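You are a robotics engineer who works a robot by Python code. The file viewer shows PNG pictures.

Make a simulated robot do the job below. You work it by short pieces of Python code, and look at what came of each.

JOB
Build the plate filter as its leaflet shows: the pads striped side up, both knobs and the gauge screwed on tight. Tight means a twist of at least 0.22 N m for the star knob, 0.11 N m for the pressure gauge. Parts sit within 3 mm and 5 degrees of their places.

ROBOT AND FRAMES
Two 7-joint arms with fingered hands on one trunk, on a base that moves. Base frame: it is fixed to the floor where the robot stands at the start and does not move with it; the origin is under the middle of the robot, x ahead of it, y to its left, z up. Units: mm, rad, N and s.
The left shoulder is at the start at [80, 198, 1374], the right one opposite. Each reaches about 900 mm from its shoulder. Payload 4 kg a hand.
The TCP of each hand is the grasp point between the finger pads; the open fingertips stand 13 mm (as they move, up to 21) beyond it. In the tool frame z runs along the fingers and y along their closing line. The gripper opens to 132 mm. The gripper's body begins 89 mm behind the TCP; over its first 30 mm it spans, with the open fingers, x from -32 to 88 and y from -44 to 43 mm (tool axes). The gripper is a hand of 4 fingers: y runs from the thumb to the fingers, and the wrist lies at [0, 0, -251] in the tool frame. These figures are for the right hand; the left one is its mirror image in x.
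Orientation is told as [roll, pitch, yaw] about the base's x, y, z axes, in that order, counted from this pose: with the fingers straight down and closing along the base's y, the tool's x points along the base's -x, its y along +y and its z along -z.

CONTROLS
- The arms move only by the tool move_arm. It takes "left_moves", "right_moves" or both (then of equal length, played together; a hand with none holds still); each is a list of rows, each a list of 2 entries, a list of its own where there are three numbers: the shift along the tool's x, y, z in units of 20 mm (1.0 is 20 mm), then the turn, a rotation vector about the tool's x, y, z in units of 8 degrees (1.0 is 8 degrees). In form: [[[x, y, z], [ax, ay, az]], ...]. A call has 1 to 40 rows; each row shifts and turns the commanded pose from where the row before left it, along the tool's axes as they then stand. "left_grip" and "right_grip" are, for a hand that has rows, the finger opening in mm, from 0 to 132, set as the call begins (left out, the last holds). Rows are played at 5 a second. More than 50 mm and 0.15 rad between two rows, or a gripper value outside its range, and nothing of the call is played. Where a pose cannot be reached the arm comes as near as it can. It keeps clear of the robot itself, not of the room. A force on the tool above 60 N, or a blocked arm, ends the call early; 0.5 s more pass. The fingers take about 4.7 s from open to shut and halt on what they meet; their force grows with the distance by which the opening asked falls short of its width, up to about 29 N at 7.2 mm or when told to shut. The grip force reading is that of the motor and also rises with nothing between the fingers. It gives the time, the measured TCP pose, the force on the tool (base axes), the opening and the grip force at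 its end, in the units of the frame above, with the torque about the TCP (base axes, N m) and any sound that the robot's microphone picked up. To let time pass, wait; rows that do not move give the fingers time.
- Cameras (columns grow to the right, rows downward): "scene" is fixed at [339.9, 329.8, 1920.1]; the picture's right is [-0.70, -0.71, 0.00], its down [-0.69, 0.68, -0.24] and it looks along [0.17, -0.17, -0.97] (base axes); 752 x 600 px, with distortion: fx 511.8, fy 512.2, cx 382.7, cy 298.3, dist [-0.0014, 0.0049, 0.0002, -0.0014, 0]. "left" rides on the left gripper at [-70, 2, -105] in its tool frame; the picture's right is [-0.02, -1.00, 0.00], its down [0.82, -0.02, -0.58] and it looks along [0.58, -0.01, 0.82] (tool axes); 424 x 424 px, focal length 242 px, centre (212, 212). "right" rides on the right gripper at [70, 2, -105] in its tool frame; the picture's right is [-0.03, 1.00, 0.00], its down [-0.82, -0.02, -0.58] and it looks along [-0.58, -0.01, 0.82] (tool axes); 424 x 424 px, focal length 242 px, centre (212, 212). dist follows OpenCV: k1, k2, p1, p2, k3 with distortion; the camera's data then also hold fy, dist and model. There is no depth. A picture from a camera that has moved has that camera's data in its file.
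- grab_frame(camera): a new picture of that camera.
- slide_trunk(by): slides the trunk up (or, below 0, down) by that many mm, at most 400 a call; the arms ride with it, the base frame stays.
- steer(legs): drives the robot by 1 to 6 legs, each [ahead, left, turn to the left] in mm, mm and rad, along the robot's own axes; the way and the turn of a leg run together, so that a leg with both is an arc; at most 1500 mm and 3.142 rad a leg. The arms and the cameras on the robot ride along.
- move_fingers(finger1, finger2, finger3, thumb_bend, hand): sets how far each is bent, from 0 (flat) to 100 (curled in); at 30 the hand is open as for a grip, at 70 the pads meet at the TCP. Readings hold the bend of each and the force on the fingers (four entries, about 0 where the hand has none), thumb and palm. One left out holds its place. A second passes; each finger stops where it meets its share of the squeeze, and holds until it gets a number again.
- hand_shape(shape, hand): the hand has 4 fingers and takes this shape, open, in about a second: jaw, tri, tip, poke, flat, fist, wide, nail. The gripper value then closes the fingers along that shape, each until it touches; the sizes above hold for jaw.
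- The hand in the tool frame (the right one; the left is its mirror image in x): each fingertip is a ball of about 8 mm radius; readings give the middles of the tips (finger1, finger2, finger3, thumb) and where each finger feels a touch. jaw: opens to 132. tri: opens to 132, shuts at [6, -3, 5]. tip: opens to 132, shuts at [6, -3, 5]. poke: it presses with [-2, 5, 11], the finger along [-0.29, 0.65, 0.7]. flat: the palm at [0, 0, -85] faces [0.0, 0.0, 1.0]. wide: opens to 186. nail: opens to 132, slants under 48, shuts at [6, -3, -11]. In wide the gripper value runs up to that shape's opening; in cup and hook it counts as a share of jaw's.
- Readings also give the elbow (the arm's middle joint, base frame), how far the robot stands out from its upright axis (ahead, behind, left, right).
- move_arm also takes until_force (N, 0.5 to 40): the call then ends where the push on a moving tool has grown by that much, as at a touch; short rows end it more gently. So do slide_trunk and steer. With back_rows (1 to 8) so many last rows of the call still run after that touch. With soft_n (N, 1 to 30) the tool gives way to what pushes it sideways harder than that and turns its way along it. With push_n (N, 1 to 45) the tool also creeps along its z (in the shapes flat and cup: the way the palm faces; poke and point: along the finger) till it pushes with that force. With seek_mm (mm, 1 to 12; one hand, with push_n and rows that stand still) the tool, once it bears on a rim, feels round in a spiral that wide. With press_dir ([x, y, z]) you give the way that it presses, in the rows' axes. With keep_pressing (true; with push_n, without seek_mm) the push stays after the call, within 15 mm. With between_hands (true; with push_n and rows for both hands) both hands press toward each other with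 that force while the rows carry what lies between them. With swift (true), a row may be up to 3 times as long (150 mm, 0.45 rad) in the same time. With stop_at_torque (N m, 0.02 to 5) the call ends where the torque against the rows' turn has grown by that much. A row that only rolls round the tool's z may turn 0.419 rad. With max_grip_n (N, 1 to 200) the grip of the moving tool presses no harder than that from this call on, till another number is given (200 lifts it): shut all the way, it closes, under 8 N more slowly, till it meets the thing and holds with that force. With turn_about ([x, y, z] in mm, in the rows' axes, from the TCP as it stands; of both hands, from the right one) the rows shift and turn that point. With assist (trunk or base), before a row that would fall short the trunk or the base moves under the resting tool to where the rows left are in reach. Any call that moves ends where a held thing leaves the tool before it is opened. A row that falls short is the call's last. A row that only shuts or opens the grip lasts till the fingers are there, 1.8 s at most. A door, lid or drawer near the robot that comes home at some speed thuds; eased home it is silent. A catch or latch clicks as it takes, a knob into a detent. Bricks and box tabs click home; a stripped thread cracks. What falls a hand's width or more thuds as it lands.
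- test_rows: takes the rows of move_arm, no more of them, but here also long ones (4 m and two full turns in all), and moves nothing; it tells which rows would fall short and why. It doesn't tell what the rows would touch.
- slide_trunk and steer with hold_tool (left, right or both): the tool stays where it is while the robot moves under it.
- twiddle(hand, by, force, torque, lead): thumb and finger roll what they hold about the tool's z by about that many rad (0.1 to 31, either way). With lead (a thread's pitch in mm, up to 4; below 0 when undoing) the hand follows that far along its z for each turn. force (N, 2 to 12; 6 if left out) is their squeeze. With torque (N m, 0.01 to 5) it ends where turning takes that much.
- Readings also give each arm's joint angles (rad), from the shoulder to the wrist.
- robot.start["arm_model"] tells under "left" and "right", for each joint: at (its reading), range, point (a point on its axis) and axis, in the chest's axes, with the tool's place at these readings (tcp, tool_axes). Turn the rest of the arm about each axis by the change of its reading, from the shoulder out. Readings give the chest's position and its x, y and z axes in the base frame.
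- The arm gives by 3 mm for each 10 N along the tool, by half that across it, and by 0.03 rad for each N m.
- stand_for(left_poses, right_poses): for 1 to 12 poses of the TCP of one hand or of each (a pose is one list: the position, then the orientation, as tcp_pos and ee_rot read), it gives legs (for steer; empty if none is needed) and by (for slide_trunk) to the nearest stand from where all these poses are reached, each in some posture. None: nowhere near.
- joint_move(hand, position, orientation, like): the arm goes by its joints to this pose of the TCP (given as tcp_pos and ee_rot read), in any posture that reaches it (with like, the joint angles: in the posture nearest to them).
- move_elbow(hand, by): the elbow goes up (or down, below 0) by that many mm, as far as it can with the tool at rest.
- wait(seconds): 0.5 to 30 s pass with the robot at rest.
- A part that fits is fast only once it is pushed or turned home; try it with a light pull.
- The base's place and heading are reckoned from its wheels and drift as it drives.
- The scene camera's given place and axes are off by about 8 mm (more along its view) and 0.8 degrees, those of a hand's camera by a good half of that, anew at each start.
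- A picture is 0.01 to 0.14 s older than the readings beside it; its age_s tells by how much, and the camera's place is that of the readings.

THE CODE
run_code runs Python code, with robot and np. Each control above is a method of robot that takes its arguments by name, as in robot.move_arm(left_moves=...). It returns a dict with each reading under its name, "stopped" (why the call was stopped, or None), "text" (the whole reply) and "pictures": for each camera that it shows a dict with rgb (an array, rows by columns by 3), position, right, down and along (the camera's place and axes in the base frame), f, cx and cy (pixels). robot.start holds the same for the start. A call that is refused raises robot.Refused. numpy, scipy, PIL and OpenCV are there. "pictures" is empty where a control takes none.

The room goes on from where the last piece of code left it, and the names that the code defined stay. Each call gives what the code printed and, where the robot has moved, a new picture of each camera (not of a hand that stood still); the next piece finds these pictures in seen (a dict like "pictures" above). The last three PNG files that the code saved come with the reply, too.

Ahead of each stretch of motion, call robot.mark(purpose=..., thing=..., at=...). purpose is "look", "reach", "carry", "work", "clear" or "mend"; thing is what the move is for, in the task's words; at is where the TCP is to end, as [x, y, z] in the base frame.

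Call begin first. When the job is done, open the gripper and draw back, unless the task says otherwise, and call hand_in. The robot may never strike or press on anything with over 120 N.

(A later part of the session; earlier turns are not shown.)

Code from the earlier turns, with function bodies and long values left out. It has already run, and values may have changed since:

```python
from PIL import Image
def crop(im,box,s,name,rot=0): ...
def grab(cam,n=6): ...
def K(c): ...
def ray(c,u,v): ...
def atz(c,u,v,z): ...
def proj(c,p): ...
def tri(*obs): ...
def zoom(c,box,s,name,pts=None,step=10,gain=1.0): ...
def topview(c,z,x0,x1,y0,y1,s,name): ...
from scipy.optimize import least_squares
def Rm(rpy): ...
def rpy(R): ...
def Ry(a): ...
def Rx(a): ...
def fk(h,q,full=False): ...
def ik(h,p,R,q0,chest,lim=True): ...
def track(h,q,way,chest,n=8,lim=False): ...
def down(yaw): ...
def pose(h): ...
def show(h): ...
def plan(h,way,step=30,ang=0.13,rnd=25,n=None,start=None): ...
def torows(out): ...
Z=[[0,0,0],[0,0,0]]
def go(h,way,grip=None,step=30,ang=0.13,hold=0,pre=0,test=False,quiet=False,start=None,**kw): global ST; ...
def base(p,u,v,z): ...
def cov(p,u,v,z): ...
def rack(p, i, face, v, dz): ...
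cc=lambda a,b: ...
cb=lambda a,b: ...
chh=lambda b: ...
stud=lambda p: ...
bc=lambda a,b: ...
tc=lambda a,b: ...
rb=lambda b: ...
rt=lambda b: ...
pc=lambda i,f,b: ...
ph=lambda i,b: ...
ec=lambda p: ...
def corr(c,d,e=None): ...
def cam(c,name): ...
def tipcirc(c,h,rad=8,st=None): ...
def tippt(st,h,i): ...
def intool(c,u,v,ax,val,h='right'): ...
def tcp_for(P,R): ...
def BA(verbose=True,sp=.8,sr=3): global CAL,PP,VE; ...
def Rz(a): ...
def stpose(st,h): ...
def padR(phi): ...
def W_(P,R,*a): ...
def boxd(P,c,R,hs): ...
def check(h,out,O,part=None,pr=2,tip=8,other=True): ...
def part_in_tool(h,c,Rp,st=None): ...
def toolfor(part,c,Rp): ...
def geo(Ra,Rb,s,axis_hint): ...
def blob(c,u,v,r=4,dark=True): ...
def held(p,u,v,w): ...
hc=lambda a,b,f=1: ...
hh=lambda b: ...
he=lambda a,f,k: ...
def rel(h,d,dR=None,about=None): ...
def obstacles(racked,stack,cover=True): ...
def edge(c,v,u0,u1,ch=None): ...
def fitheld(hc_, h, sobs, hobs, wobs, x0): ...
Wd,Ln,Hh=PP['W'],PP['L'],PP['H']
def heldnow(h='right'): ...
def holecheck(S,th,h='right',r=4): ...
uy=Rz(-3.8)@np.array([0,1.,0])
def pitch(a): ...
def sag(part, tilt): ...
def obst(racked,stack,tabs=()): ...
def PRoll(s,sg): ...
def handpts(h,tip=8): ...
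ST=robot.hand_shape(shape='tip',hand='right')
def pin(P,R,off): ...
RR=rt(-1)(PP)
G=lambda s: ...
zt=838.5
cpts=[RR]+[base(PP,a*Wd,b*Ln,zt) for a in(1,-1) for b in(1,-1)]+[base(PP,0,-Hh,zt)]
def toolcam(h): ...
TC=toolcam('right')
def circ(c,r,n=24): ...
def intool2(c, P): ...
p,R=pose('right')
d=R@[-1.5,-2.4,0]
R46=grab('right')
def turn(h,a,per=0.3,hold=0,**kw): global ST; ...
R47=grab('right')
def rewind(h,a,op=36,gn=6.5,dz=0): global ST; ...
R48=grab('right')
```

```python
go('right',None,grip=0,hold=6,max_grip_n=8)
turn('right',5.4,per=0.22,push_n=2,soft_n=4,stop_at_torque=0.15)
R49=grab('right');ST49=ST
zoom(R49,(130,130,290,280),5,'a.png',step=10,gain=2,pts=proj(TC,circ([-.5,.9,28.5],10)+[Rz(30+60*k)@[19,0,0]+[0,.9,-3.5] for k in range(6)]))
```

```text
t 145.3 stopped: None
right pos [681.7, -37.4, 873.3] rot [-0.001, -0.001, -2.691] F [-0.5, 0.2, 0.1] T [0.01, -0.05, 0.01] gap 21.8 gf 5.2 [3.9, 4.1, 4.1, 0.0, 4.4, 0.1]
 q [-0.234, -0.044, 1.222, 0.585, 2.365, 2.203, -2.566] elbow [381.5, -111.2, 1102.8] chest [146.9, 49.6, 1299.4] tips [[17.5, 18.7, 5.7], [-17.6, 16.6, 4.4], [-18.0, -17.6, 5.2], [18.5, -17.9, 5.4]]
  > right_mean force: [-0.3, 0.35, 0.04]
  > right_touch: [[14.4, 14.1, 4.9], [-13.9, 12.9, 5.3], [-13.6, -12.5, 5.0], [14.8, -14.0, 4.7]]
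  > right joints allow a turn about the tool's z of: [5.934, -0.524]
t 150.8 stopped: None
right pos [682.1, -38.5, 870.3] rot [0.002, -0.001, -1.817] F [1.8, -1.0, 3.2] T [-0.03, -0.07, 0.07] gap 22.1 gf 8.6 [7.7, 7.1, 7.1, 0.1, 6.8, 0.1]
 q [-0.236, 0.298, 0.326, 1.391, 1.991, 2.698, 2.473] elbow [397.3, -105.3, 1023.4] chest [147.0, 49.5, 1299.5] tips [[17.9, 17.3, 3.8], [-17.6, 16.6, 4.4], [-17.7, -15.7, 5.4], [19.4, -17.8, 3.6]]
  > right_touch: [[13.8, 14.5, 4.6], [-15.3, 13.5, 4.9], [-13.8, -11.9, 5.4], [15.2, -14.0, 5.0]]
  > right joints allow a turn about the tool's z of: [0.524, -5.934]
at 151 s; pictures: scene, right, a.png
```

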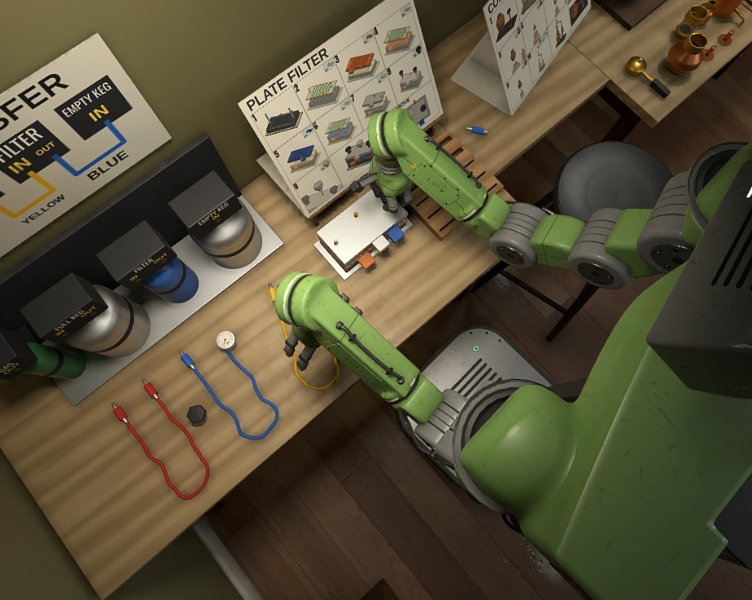

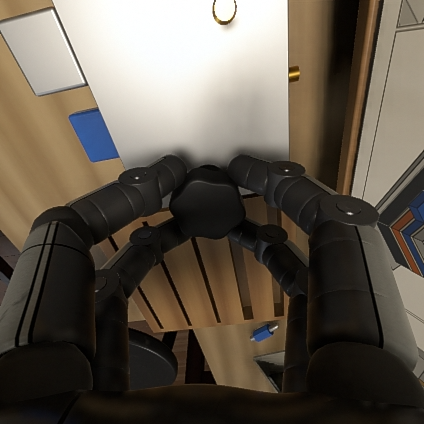

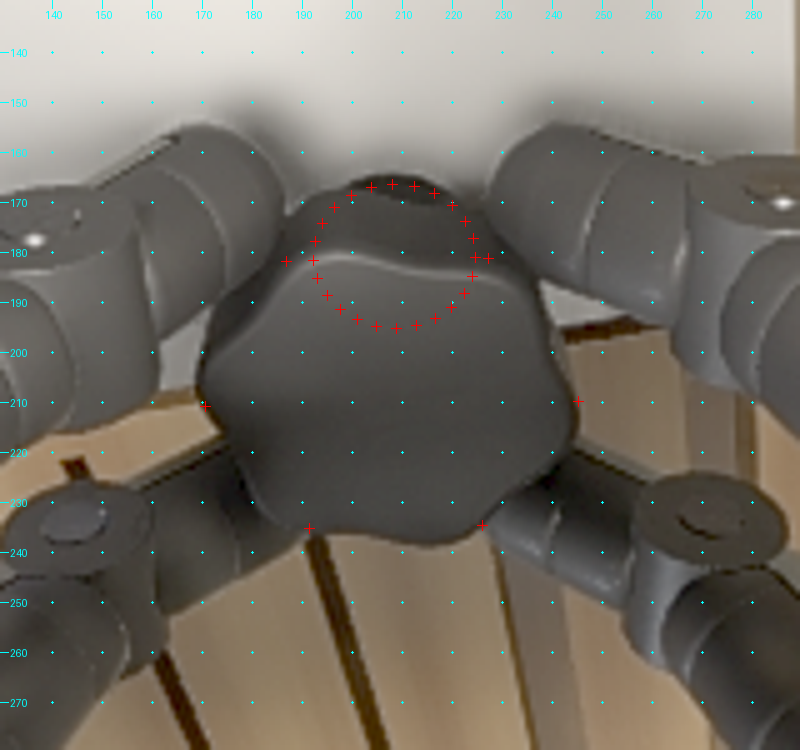

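```python
for c in(R47,R49):
    a,b=edge(c,100,85,100),edge(c,100,280,296);print(a,b,b-a)
rewind('right',5.4)
go('right',None,grip=0,hold=6,max_grip_n=8,quiet=True)
R50=grab('right')
turn('right',5.4,per=0.2,push_n=2,soft_n=4,stop_at_torque=0.15)
R51=grab('right');ST51=ST
Image.fromarray(np.hstack([(255*(c['rgb'][130:280,130:290]/255.)**.5).astype(np.uint8) for c in(R50,R51)])).resize((1280,600),Image.BICUBIC).save('a.png')
```

```text
98.31 287.46 189.14999999999998
95.27 287.59 192.32
t 155.3 stopped: None
right pos [682.1, -38.8, 870.5] rot [0.003, -0.002, -2.691] F [-0.4, 0.6, 0.8] T [0.0, 0.01, 0.01] gap 37.6 gf 0.1 [0.1, 0.0, 0.1, 0.1, 0.0, 0.0]
 q [-0.237, -0.031, 1.154, 0.663, 2.339, 2.234, -2.583] elbow [380.3, -109.2, 1092.6] chest [146.9, 49.6, 1299.4] tips [[17.8, 27.0, 5.0], [-18.6, 25.6, 5.1], [-17.7, -24.7, 5.2], [19.2, -24.8, 4.5]]
  > right joints allow a turn about the tool's z of: [5.934, -0.524]
t 163.9 stopped: None
right pos [683.2, -38.1, 865.7] rot [0.001, -0.003, -1.82] F [-0.6, -2.6, 1.5] T [0.03, 0.02, 0.01] gap 23.7 gf 8.3 [6.3, 6.1, 7.8, 0.0, 6.0, 0.0]
 q [-0.237, 0.326, 0.264, 1.419, 2.0, 2.686, 2.489] elbow [397.4, -105.0, 1022.2] chest [146.7, 49.1, 1299.4] tips [[19.1, 17.8, 4.4], [-18.4, 15.8, 3.6], [-18.6, -13.5, 3.6], [17.3, -18.1, 3.9]]
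  > right_touch: [[15.2, 14.0, 2.3], [-15.2, 11.5, 2.5], [-14.6, -12.7, 2.0], [13.8, -14.0, 2.4]]
  > right joints allow a turn about the tool's z of: [0.524, -5.934]
at 164 s; pictures: scene, right, a.png
```

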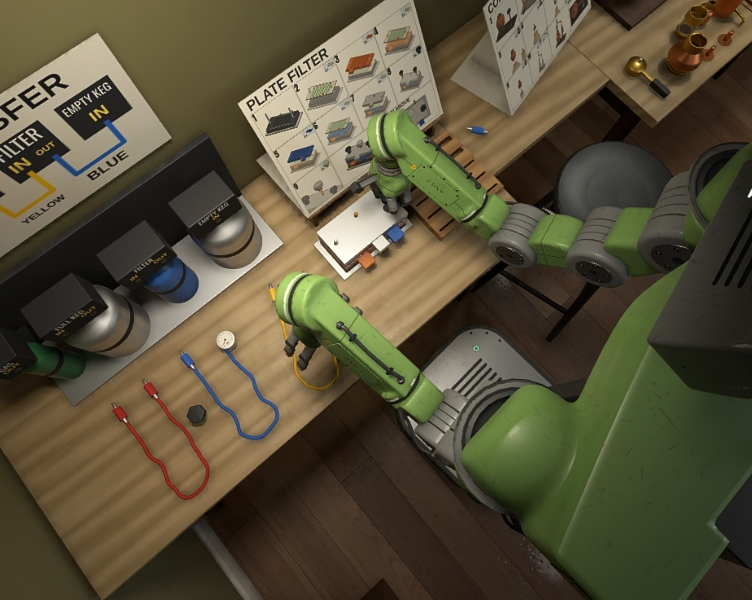

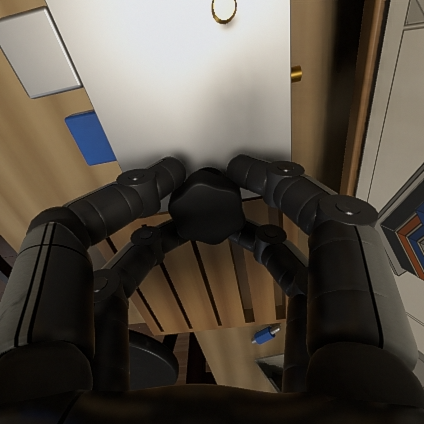

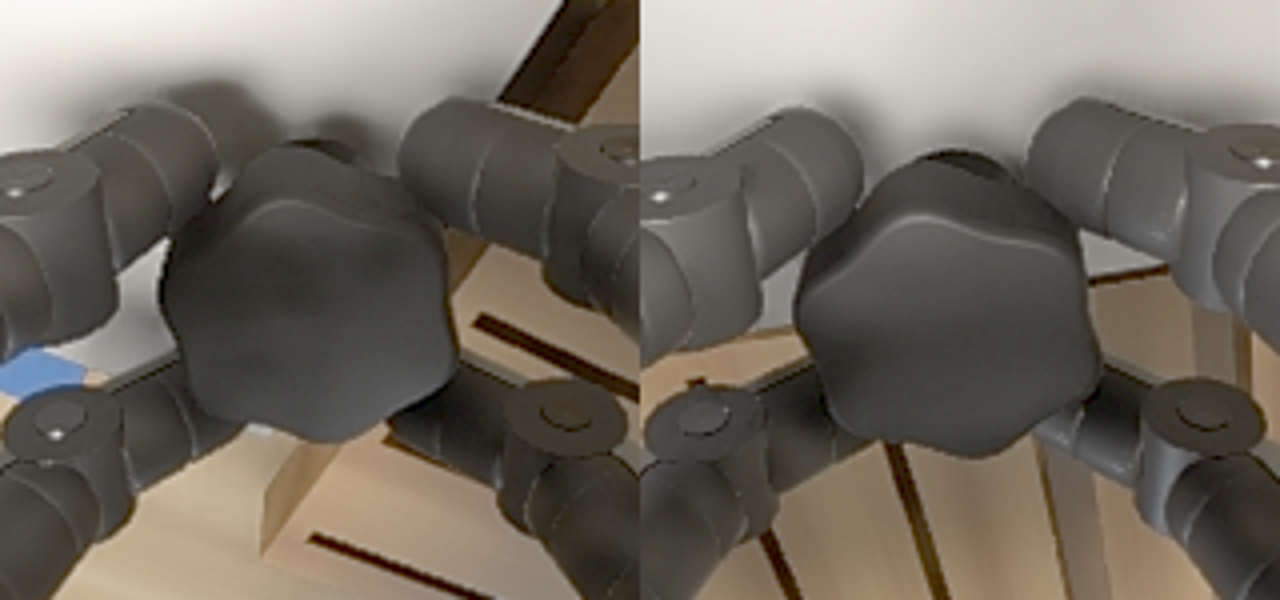

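```python
def vedge(c,u,v0,v1):
    a=c['rgb'][:,u-1:u+2].astype(float).mean(1);g=np.linalg.norm(np.diff(a,axis=0),axis=1)
    i=v0+np.argmax(g[v0:v1]);w=g[i-1:i+2];return round(float((w*np.arange(i-1,i+2)).sum()/w.sum()+.5),2)
for c in(R47,R49,R51):
    L=[(edge(c,v,int(u-9),int(u+9)),v) for v,u in((120,103),(135,109),(150,116))];Rr_=[(edge(c,v,282,296),v) for v in(110,130,150)]
    A=np.array([atz(TC,*q,35) for q in L]);B=np.array([atz(TC,*q,35) for q in Rr_])
    d=B[-1]-B[0]+A[-1]-A[0];d/=np.linalg.norm(d);n=np.cross(d,[0,0,1]);wd=abs((B.mean(0)-A.mean(0))@n)
    zc_=(35-TC['position'][2])*2*Wd/wd+TC['position'][2]
    vs=vedge(c,209,158,171);o,dd=ray(TC,209,vs);zb=o[2]+dd[2]*(9.7-o[0])/dd[0]
    print('cover z',zc_.round(1),'stem edge v',vs,'knob bottom',zb.round(1),'gap',(zc_-zb).round(1))
```

```text
cover z 34.5 stem edge v 165.58 knob bottom 29.1 gap 5.4
cover z 32.1 stem edge v 164.19 knob bottom 31.1 gap 1.1
cover z 27.0 stem edge v 166.72 knob bottom 27.5 gap -0.5
at 164 s; pictures: none, as the robot has not moved
```

```python
rewind('right',5.4,dz=3)
go('right',None,grip=0,hold=6,max_grip_n=9,quiet=True)
R50=grab('right')
turn('right',5.4,per=0.17,push_n=1,soft_n=4,stop_at_torque=0.15)
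R51=grab('right');ST51=ST
def pair(a,b,name='a.png'): Image.fromarray(np.hstack([(255*(c['rgb'][130:280,130:290]/255.)**.5).astype(np.uint8) for c in(a,b)])).resize((1280,600),Image.BICUBIC).save(name)
pair(R50,R51)
```

```text
t 168.5 stopped: None
right pos [681.4, -37.8, 869.2] rot [-0.003, 0.002, -2.695] F [-0.3, 0.6, -0.3] T [0.01, 0.01, 0.01] gap 34.7 gf 0.1 [0.0, 0.0, 0.0, 0.0, 0.0, 0.0]
 q [-0.234, -0.021, 1.115, 0.703, 2.335, 2.253, -2.595] elbow [380.4, -112.3, 1086.0] chest [146.9, 49.6, 1299.4] tips [[17.6, 25.5, 4.8], [-17.6, 26.2, 5.9], [-17.9, -26.2, 5.3], [18.0, -26.0, 5.3]]
  > right joints allow a turn about the tool's z of: [5.934, -0.524]
t 177.3 stopped: None
right pos [681.6, -35.5, 855.0] rot [-0.004, 0.002, -1.814] F [-2.1, 1.6, -0.3] T [-0.04, 0.01, 0.04] gap 9.3 gf 9.3 [3.8, 5.2, 4.2, 0.1, 6.9, 0.0]
 q [-0.236, 0.333, 0.223, 1.428, 2.059, 2.625, 2.534] elbow [394.1, -107.8, 1021.5] chest [148.5, 51.0, 1299.8] tips [[18.3, 5.7, 3.2], [-17.6, 7.4, 3.2], [-18.2, -5.7, 3.6], [18.9, -9.1, 3.0]]
  > right_touch: [[15.2, 12.7, -7.3], [-16.1, 11.1, -4.9], [-16.5, -8.5, -4.7], [14.5, -10.8, -8.0]]
  > right joints allow a turn about the tool's z of: [0.524, -5.934]
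at 177 s; pictures: scene, right, a.png
```

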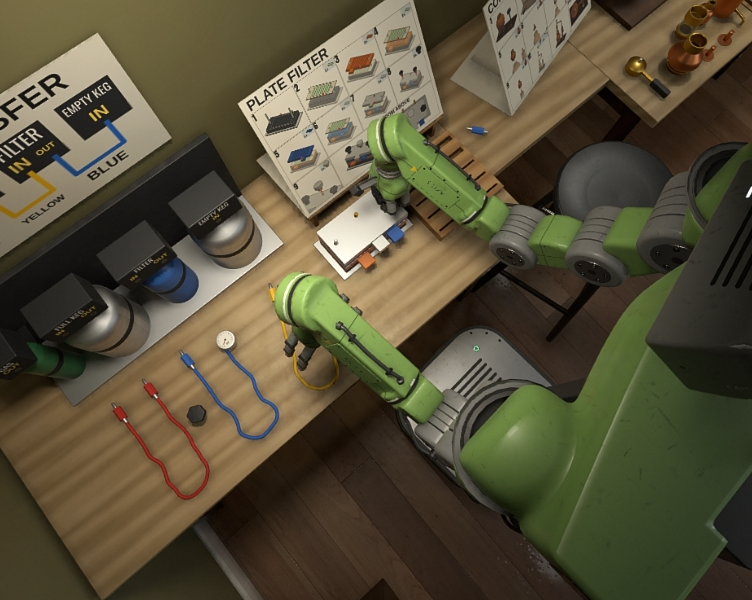

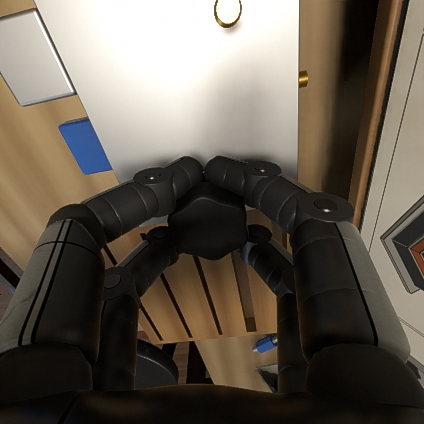

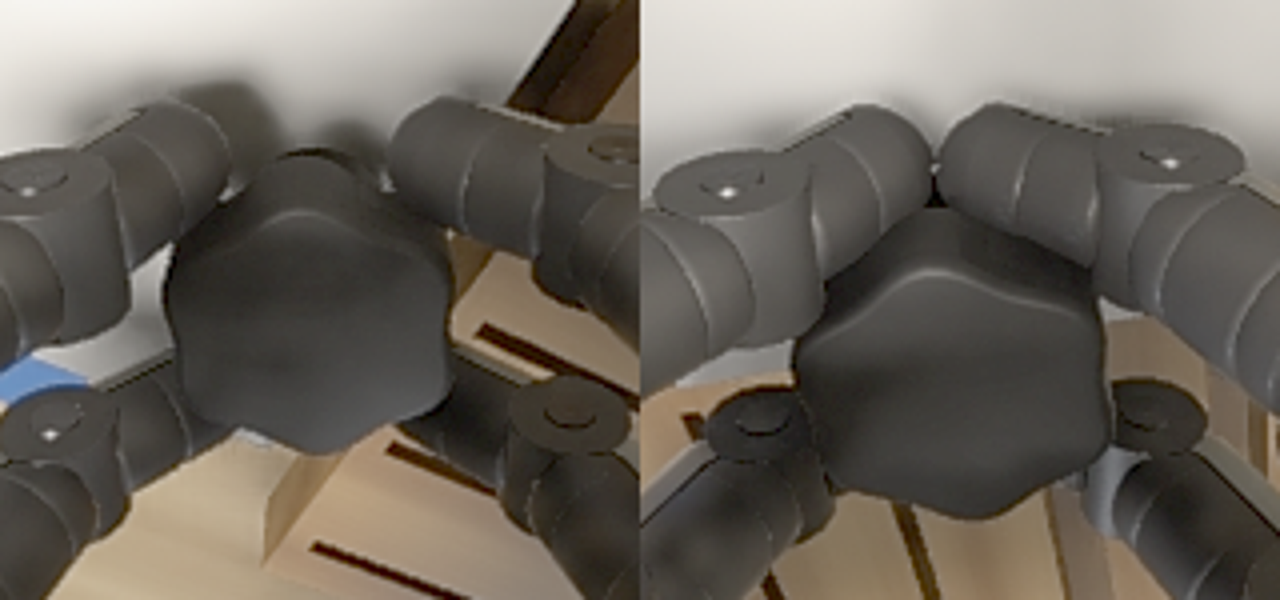

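```python
zoom(R48,(50,50,300,250),5,'a.png',step=10,gain=1.8)
zoom(R50,(50,50,300,250),5,'b.png',step=10,gain=1.8)
zoom(R51,(0,0,330,280),4,'c.png',step=10,gain=1.8)
print(ST['text'])
```

```text
time_s: 177.3
left_tcp_pos: [541.4, 283.8, 952.3]
left_ee_rot: [0.002, 0.001, -0.002]
left_wrist_force: [-0.7, -0.8, 0.0]
left_torque: [0.01, 0.01, 0.02]
left_finger_gap: 132.1
left_finger_force: 0.0
left_shape: jaw
left_bend: [30.0, 30.0, 30.0, 30.0]
left_finger forces: [0.0, 0.0, 0.0, 0.0, 0.0, 0.0]
left_fingertips: [[-17.7, 73.7, 4.9], [17.6, 74.0, 5.1], [18.2, -74.1, 5.0], [-17.7, -73.9, 5.8]]
left_joint angles: [0.112, -0.801, 1.63, 1.218, 1.243, -2.806, 2.702]
left_elbow: [254.2, 251.3, 1098.0]
right_tcp_pos: [681.6, -35.5, 855.0]
right_ee_rot: [-0.004, 0.002, -1.814]
right_wrist_force: [-2.1, 1.6, -0.3]
right_torque: [-0.04, 0.01, 0.04]
right_finger_gap: 9.3
right_finger_force: 9.3
right_shape: tip
right_bend: [71.0, 71.0, 71.0, 67.0]
right_finger forces: [3.8, 5.2, 4.2, 0.1, 6.9, 0.0]
right_fingertips: [[18.3, 5.7, 3.2], [-17.6, 7.4, 3.2], [-18.2, -5.7, 3.6], [18.9, -9.1, 3.0]]
right_touch: [[15.2, 12.7, -7.3], [-16.1, 11.1, -4.9], [-16.5, -8.5, -4.7], [14.5, -10.8, -8.0]]
right_joint angles: [-0.236, 0.333, 0.223, 1.428, 2.059, 2.625, 2.534]
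right_elbow: [394.1, -107.8, 1021.5]
right joints allow a turn about the tool's z of: [0.524, -5.934]
trunk travel left (down, up): [-710.0, 130.0]
robot x, y, heading: [144.4, 50.0, 0.001]
stands out: [599.0, 275.0, 317.0, 279.0]
chest position: [148.5, 51.0, 1299.8]
chest axes: [[1.0, -0.0008, -0.0021], [0.0008, 1.0, -0.0006], [0.0021, 0.0006, 1.0]]
at 177 s; pictures: a.png, b.png, c.png
```

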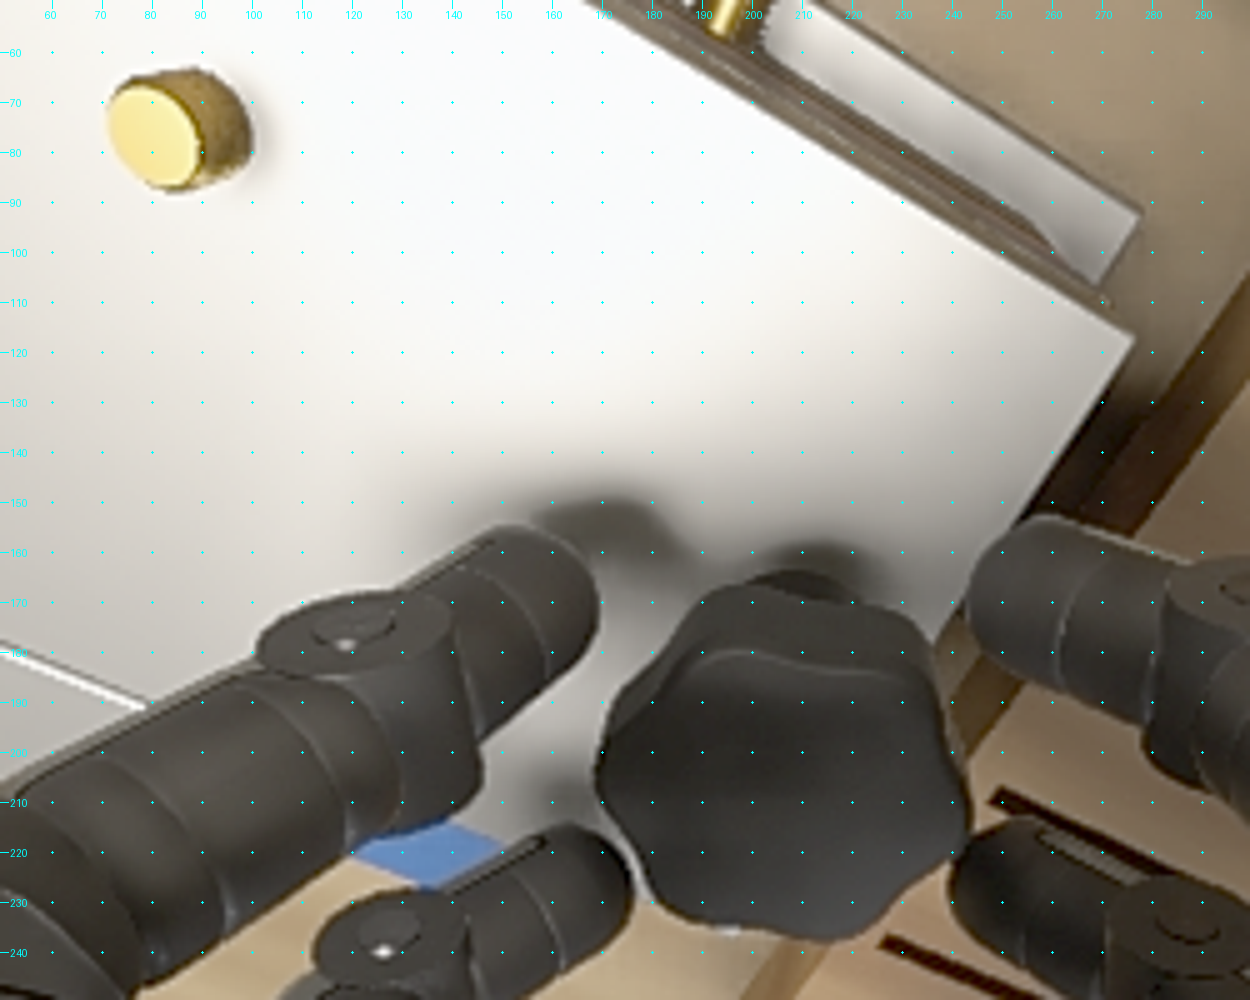

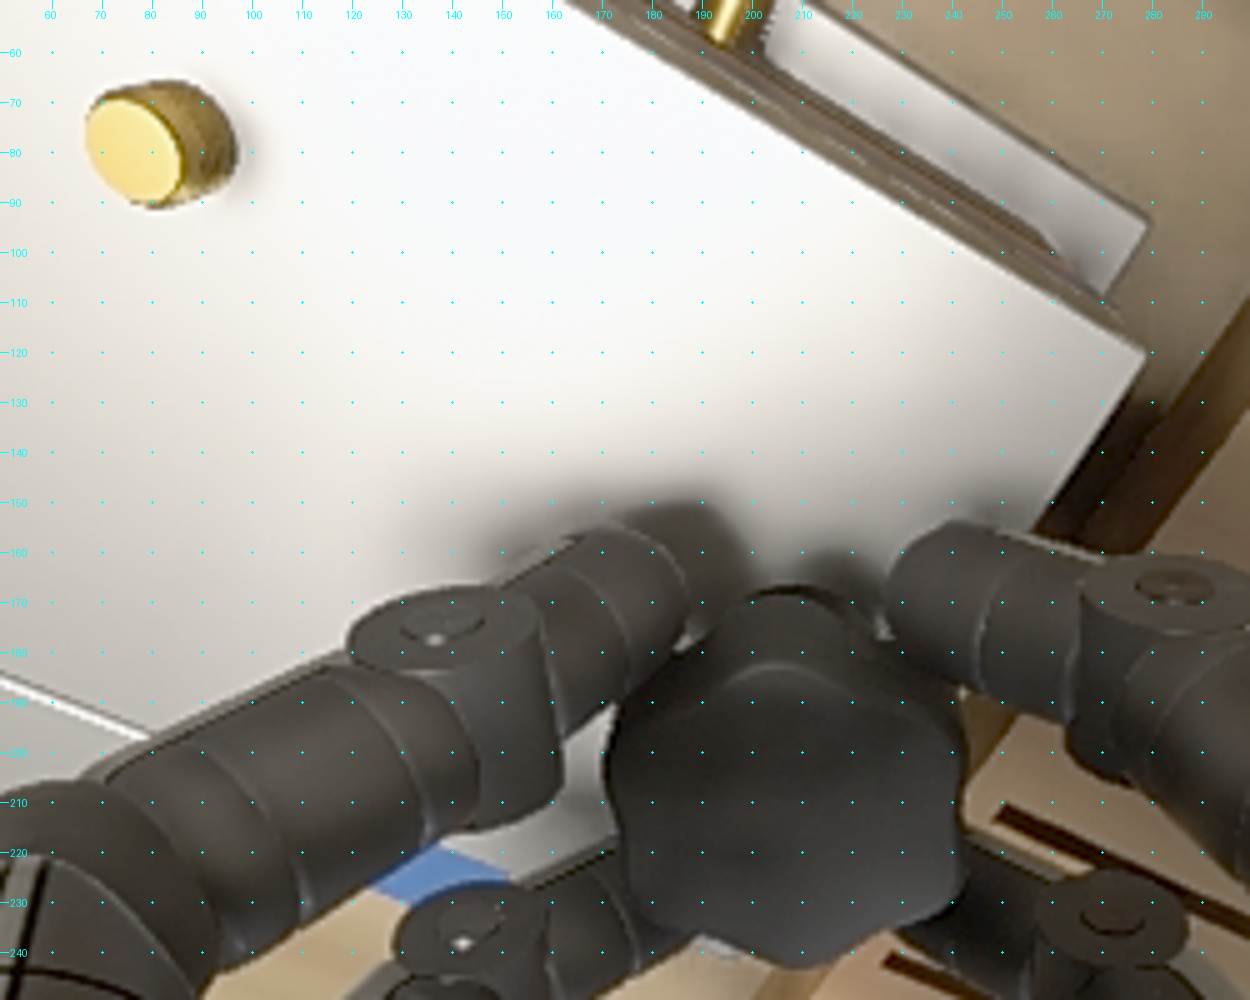

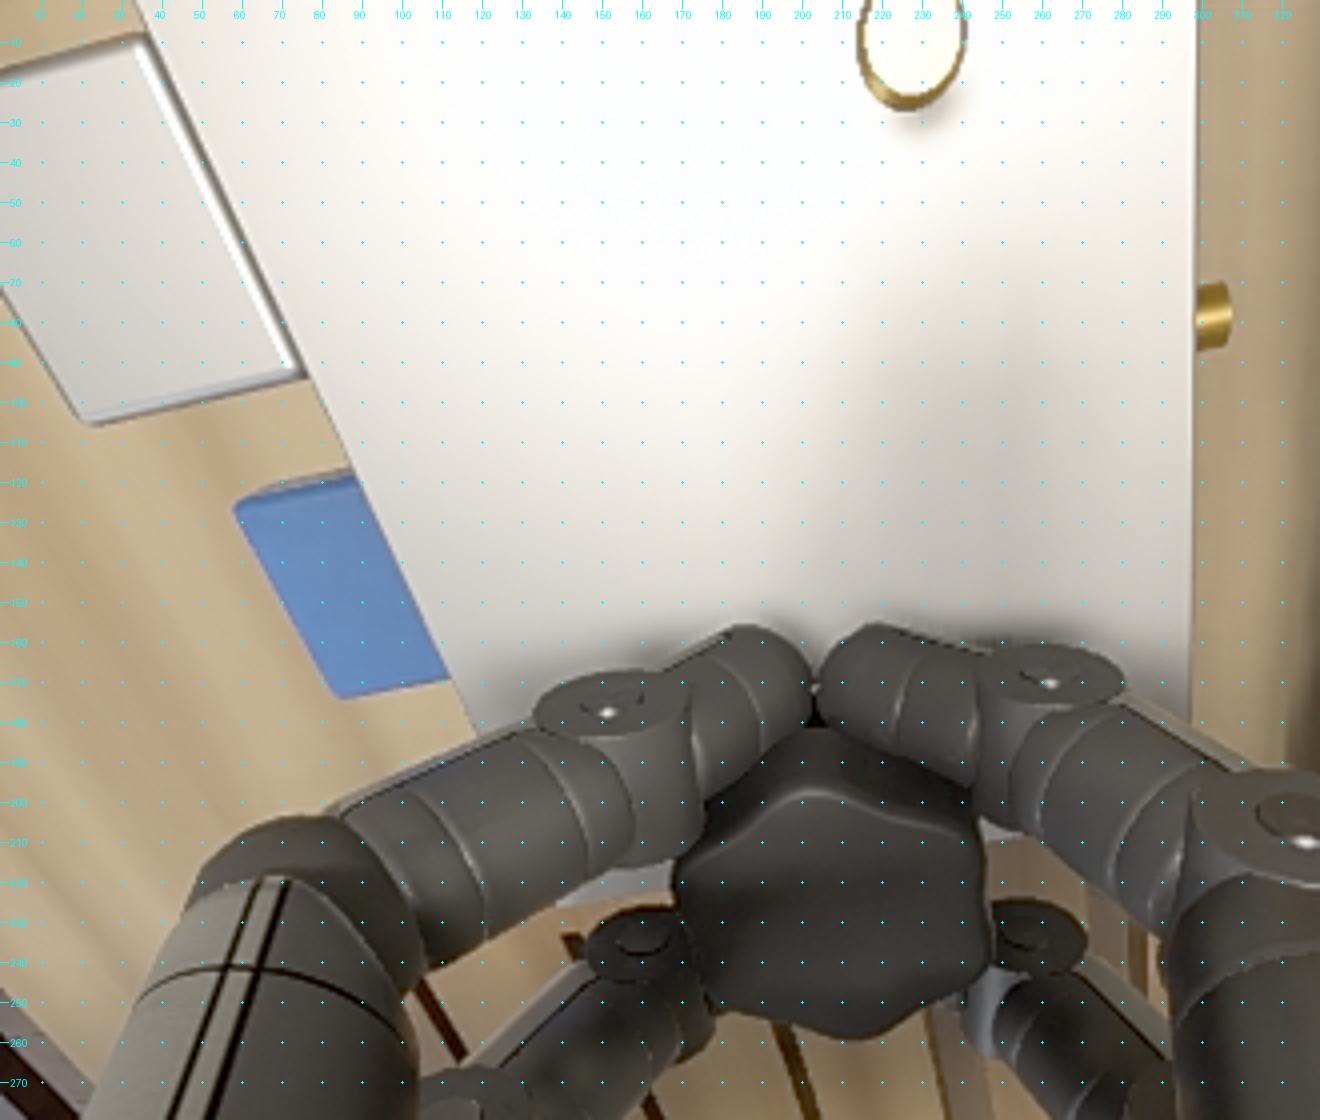

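```python
def pnp(c,h,obs):
    def f(x):
        C=corr(c,CAL[h],x[:6]);r=[];k=6
        for o in obs:
            q=np.array(o[0],float)
            if len(o)>3: q=q+np.array(o[3])*x[k];k+=1
            r.append((proj(C,q)-o[1:3])/.4)
        return np.concatenate(r+[x[:3]/3,x[3:6]/3])
    s=least_squares(f,np.zeros(6+sum(len(o)>3 for o in obs)));print('view',s.x[:6],np.abs(s.fun).max().round(1));return corr(c,CAL[h],s.x[:6])
def knobtop(C,lobes,ax):
    zs=np.arange(860,890,.1);d=[np.linalg.norm((np.mean([atz(C,*uv,z) for uv in lobes],0)-ax)[:2]) for z in zs];z=zs[np.argmin(d)]
    Q=np.array([atz(C,*uv,z) for uv in lobes]);print('top z',z.round(1),'miss',min(d).round(1),'R',np.linalg.norm(Q-Q.mean(0),axis=1).mean().round(2),'cam z',C['position'][2].round(1))
STUD=base(PP,21.9,0,zt+11.1);CFR=base(PP,Wd,-Ln,zt)
C=pnp(R48,'right',[(STUD,80.5,76.8),(CFR,276.6,117.2),(tc(1,-1)(PP),278.3,92.3)]);knobtop(C,[(195.5,180),(232.5,185.5),(243.5,214),(216.5,237.3),(182.5,232.3),(168.8,204)],RR)
C=pnp(R50,'right',[(STUD,76.3,79.8),(CFR,278.8,120.3),(tc(1,-1)(PP),280,94)]);knobtop(C,[(205,182.3),(240.5,199),(241,228.5),(210,242.8),(177,230),(171.8,201.5)],RR)
C=pnp(R51,'right',[(STUD,227,6.5),(base(PP,-Wd,0,zt),edge(R51,110,78,92),110,uy),(base(PP,-Wd,0,zt),edge(R51,175,108,122),175,uy),(base(PP,Wd,0,zt),edge(R51,20,292,304),20,uy),(base(PP,Wd,0,zt),edge(R51,170,292,304),170,uy)]);knobtop(C,[(203,197),(243,211),(246,241),(213,259),(176.5,248.5),(168,219)],RR)
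```

```text
view [ 0.17 -0.26 -0.92  3.02 -1.38  1.66] 1.8
top z 876.4 miss 0.1 R 18.84 cam z 976.7
view [ 1.21  0.26  1.51  2.93 -0.45  0.66] 1.5
top z 875.3 miss 0.5 R 18.45 cam z 971.9
view [-0.31 -0.08  0.56  0.51 -0.41 -1.82] 1.3
top z 874.7 miss 0.3 R 18.59 cam z 959.7
at 177 s; pictures: none, as the robot has not moved
```

```python
go('right',[rel('right',[0,0,5])],step=1.2,until_force=3,hold=0)
R52=grab('right');pair(R51,R52)
```

```text
t 178.6 stopped: stopped in row 4 (right hand): the force on the tool changed by as much as was asked; the commanded pose now lies on the row's line, as far along as the tool got
right pos [681.0, -36.0, 855.1] rot [-0.005, 0.001, -1.811] F [-0.5, 0.8, 1.1] T [0.01, 0.01, 0.02] gap 6.4 gf 8.7 [4.1, 6.2, 4.0, 0.0, 7.4, 0.0]
 q [-0.237, 0.332, 0.223, 1.429, 2.059, 2.627, 2.532] elbow [393.0, -105.8, 1015.5] chest [148.8, 50.7, 1299.9] tips [[17.6, 6.0, 4.4], [-18.0, 7.8, 4.2], [-18.2, -5.7, 3.6], [18.3, -7.8, 3.5]]
  > right_touch: [[15.9, 11.0, -5.9], [-15.6, 10.5, -4.4], [-16.4, -6.5, -4.4], [14.6, -9.6, -6.2]]
  > right joints allow a turn about the tool's z of: [0.524, -5.934]
  > stopped in row 4 (right hand): the force on the tool changed by as much as was asked; the commanded pose now lies on the row's line, as far along as the tool got
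at 179 s; pictures: scene, a.png
```

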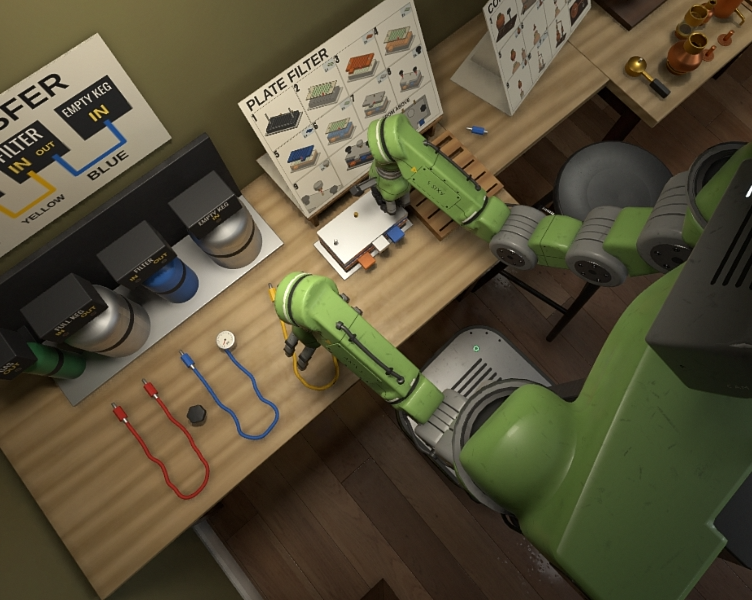

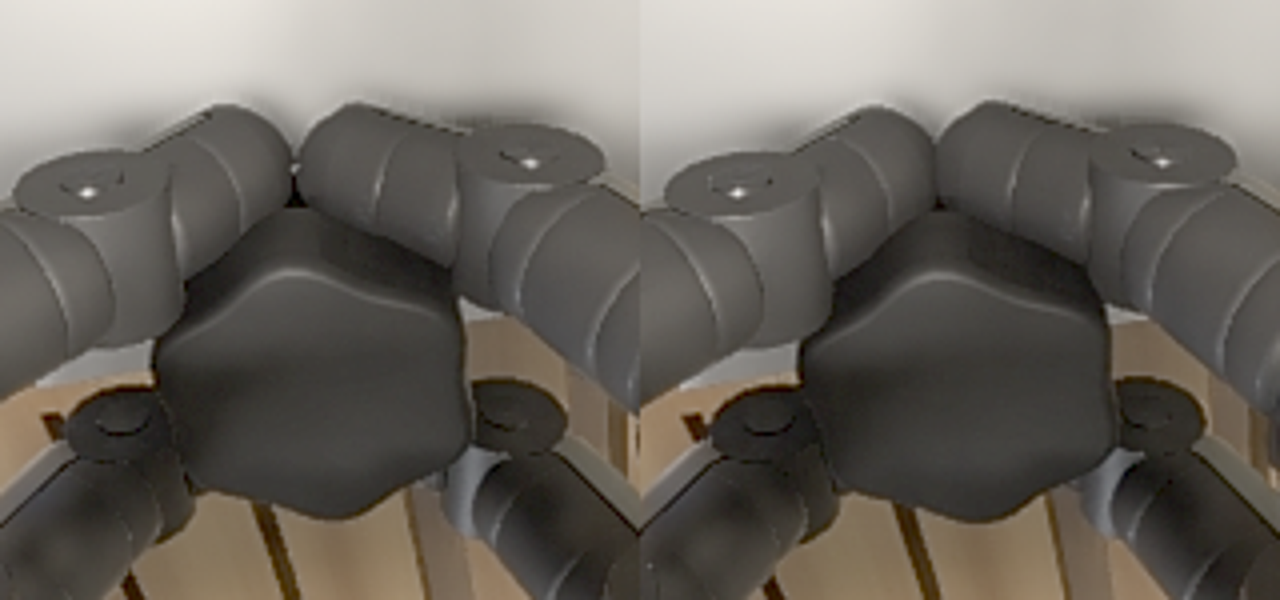

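```python
def rewind(h,a,op=36,d=(0,0,0),pre=2):
    global ST
    n=int(np.ceil(a/0.41));R=pose(h)[1];d=R.T@np.array(d,float)
    rows=[Z]*(pre-1)+[[(d/20).tolist(),[0,0,0]]]+[[[0,0,0],[0,0,float(-np.degrees(a/n)/8)]]]*n
    ST=robot.move_arm(**{h+'_moves':rows,h+'_grip':op});show(h)
rewind('right',5.4,d=(0.7,-1,19.5),pre=7)
R53=grab('right')
ST=robot.twiddle(hand='right',by=10.5,force=10,torque=0.28,lead=1.0);show('right')
R54=grab('right');pair(R53,R54)
```

```text
t 184.3 stopped: None
right pos [683.3, -38.1, 874.7] rot [0.0, -0.001, -2.691] F [0.5, -0.8, -0.6] T [-0.01, 0.0, 0.01] gap 36.6 gf 0.0 [0.0, 0.0, 0.0, 0.1, 0.0, 0.1]
 q [-0.234, -0.024, 1.162, 0.656, 2.334, 2.251, -2.597] elbow [383.3, -110.6, 1093.4] chest [148.1, 50.7, 1299.8] tips [[17.8, 27.4, 4.4], [-18.4, 26.0, 5.8], [-17.6, -26.4, 5.3], [17.8, -25.7, 4.7]]
  > right joints allow a turn about the tool's z of: [5.934, -0.524]
t 215.4 stopped: the twist at the wrist rose to the torque asked for
right pos [683.6, -38.1, 872.2] rot [0.003, 0.003, 0.416] F [-0.3, 0.1, 0.4] T [-0.01, -0.03, -0.01] gap 28.0 gf 0.0 [0.0, 0.1, 0.0, 0.0, 0.0, 0.1]
 q [-0.234, 0.187, 0.579, 1.203, 2.087, 2.592, 0.332] elbow [392.9, -107.9, 1039.6] chest [148.3, 50.7, 1299.8] tips [[17.9, 20.9, 5.2], [-18.1, 21.1, 4.5], [-17.9, -21.3, 4.7], [18.9, -22.1, 4.2]]
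  > right_mean force: [-0.02, 0.52, -0.31]
  > fingers rolled: 9.058
  > strokes: 5
at 215 s; pictures: scene, right, a.png
```

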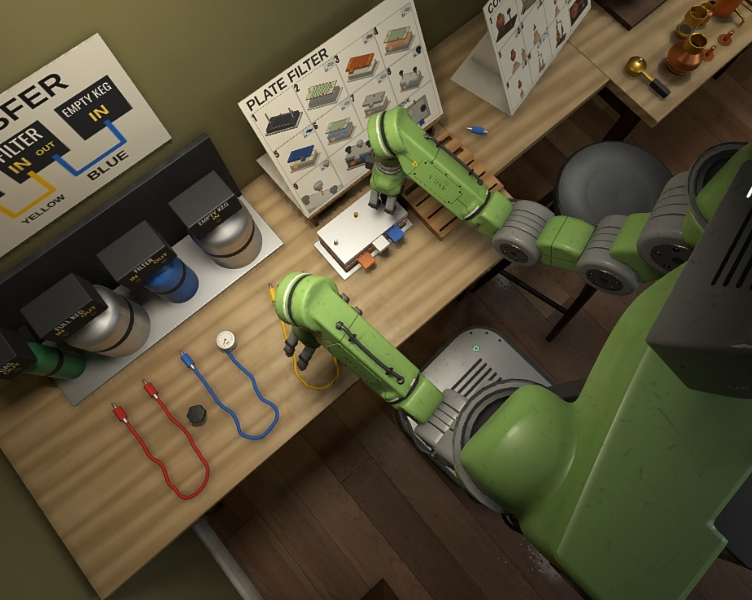

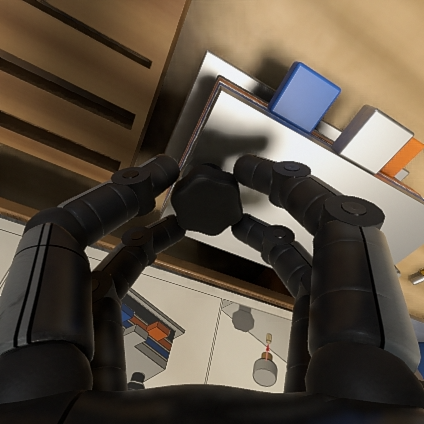

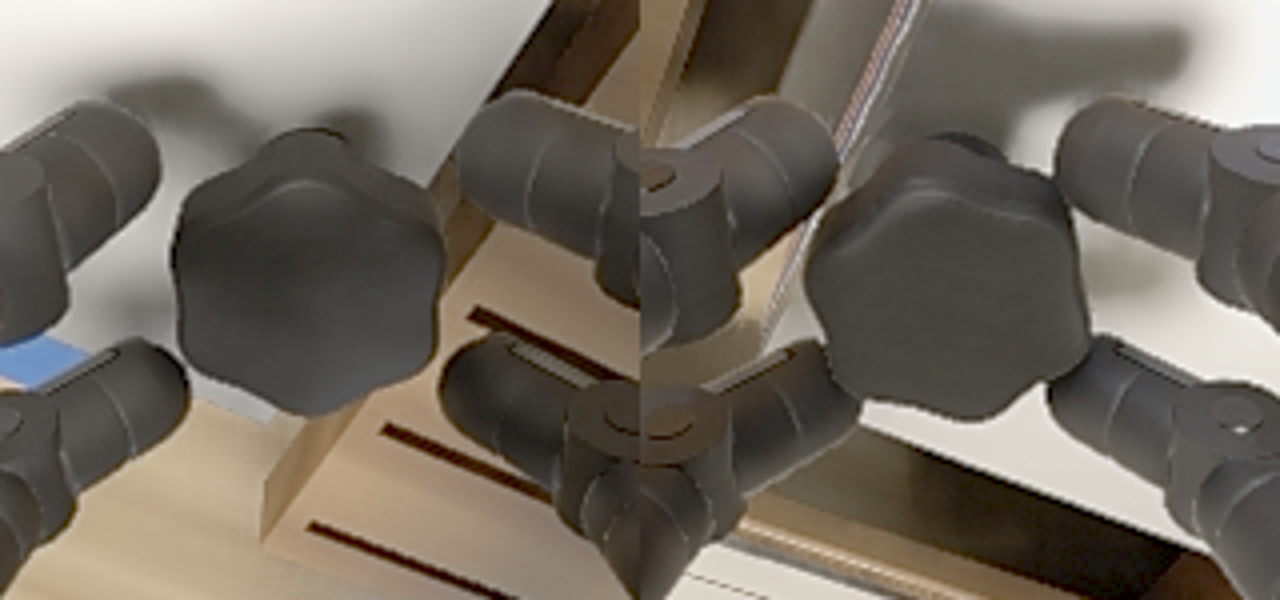

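```python
go('right',None,grip=0,hold=6,max_grip_n=14)
R55=grab('right')
turn('right',0.4,per=0.02,stop_at_torque=0.3)
R56=grab('right');pair(R55,R56)
```

```text
t 217.4 stopped: None
right pos [683.5, -38.0, 871.7] rot [0.003, 0.003, 0.416] F [-1.0, 0.9, -0.7] T [0.0, -0.02, -0.02] gap 21.2 gf 9.9 [7.5, 8.4, 8.6, 0.1, 7.6, 0.1]
 q [-0.236, 0.187, 0.578, 1.204, 2.089, 2.59, 0.333] elbow [392.8, -107.3, 1039.2] chest [148.4, 50.7, 1299.8] tips [[17.7, 15.7, 3.8], [-18.3, 17.3, 4.0], [-18.5, -17.7, 4.6], [18.9, -16.1, 4.2]]
  > right_mean force: [-0.31, 0.25, 0.18]
  > right_touch: [[14.4, 12.7, 3.3], [-13.9, 14.2, 4.9], [-14.7, -14.7, 5.2], [14.7, -11.9, 4.6]]
  > right joints allow a turn about the tool's z of: [2.793, -3.665]
t 220.1 stopped: stopped in row 7 (right hand): the torque grew by the amount asked; the commanded pose is now the measured one
right pos [683.7, -37.8, 871.7] rot [0.003, 0.002, 0.311] F [-0.6, 0.6, 0.0] T [0.01, -0.01, 0.21] gap 20.3 gf 13.8 [17.6, 11.0, 17.1, 0.0, 9.7, 0.0]
 q [-0.234, 0.197, 0.559, 1.216, 2.08, 2.599, 0.431] elbow [393.5, -104.5, 1038.9] chest [148.2, 50.9, 1299.8] tips [[17.8, 15.5, 3.9], [-17.2, 15.3, 3.9], [-17.5, -16.5, 3.9], [18.9, -16.1, 4.2]]
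  > right_touch: [[14.8, 12.1, 3.5], [-14.2, 12.7, 4.2], [-14.8, -13.7, 5.1], [15.4, -12.2, 4.7]]
  > right joints allow a turn about the tool's z of: [2.793, -3.665]
  > stopped in row 7 (right hand): the torque grew by the amount asked; the commanded pose is now the measured one
at 220 s; pictures: scene, right, a.png
```

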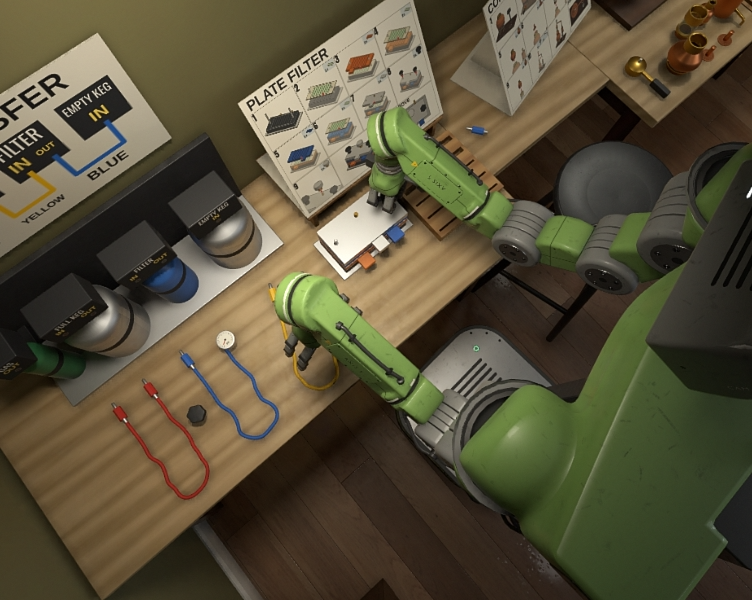

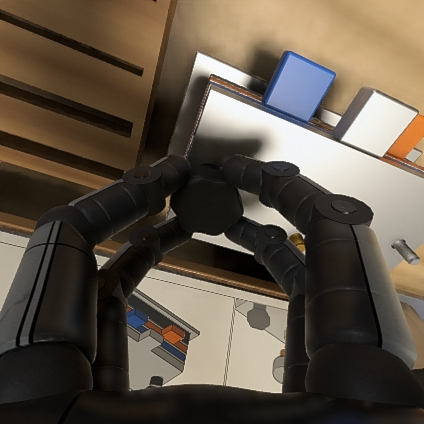

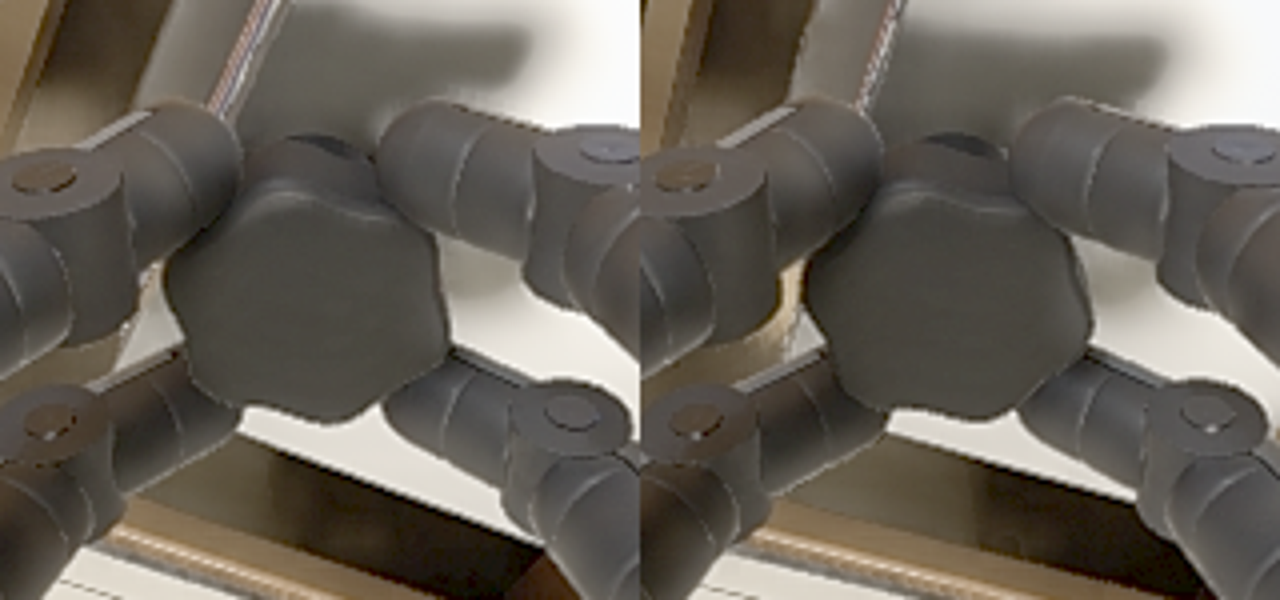

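```python
turn('right',0.06,per=0.02,hold=2)
R57=grab('right');pair(R56,R57)
```

```text
t 221.1 stopped: None
right pos [681.7, -37.8, 870.9] rot [0.002, 0.008, 0.255] F [-1.7, 0.9, -0.1] T [0.0, -0.01, 0.46] gap 20.2 gf 13.8 [20.8, 10.9, 20.9, 0.0, 9.8, 0.0]
 q [-0.236, 0.202, 0.548, 1.22, 2.073, 2.606, 0.482] elbow [393.5, -105.9, 1035.5] chest [148.1, 50.8, 1299.8] tips [[17.8, 15.5, 3.9], [-17.2, 15.3, 3.9], [-17.5, -16.5, 3.9], [18.9, -16.1, 4.2]]
  > right_mean force: [-0.41, 0.24, 0.45]
  > right_touch: [[15.2, 12.3, 3.7], [-15.1, 12.1, 5.8], [-14.6, -13.4, 4.2], [15.2, -12.4, 4.5]]
  > right joints allow a turn about the tool's z of: [2.618, -3.84]
at 221 s; pictures: scene, right, a.png
```

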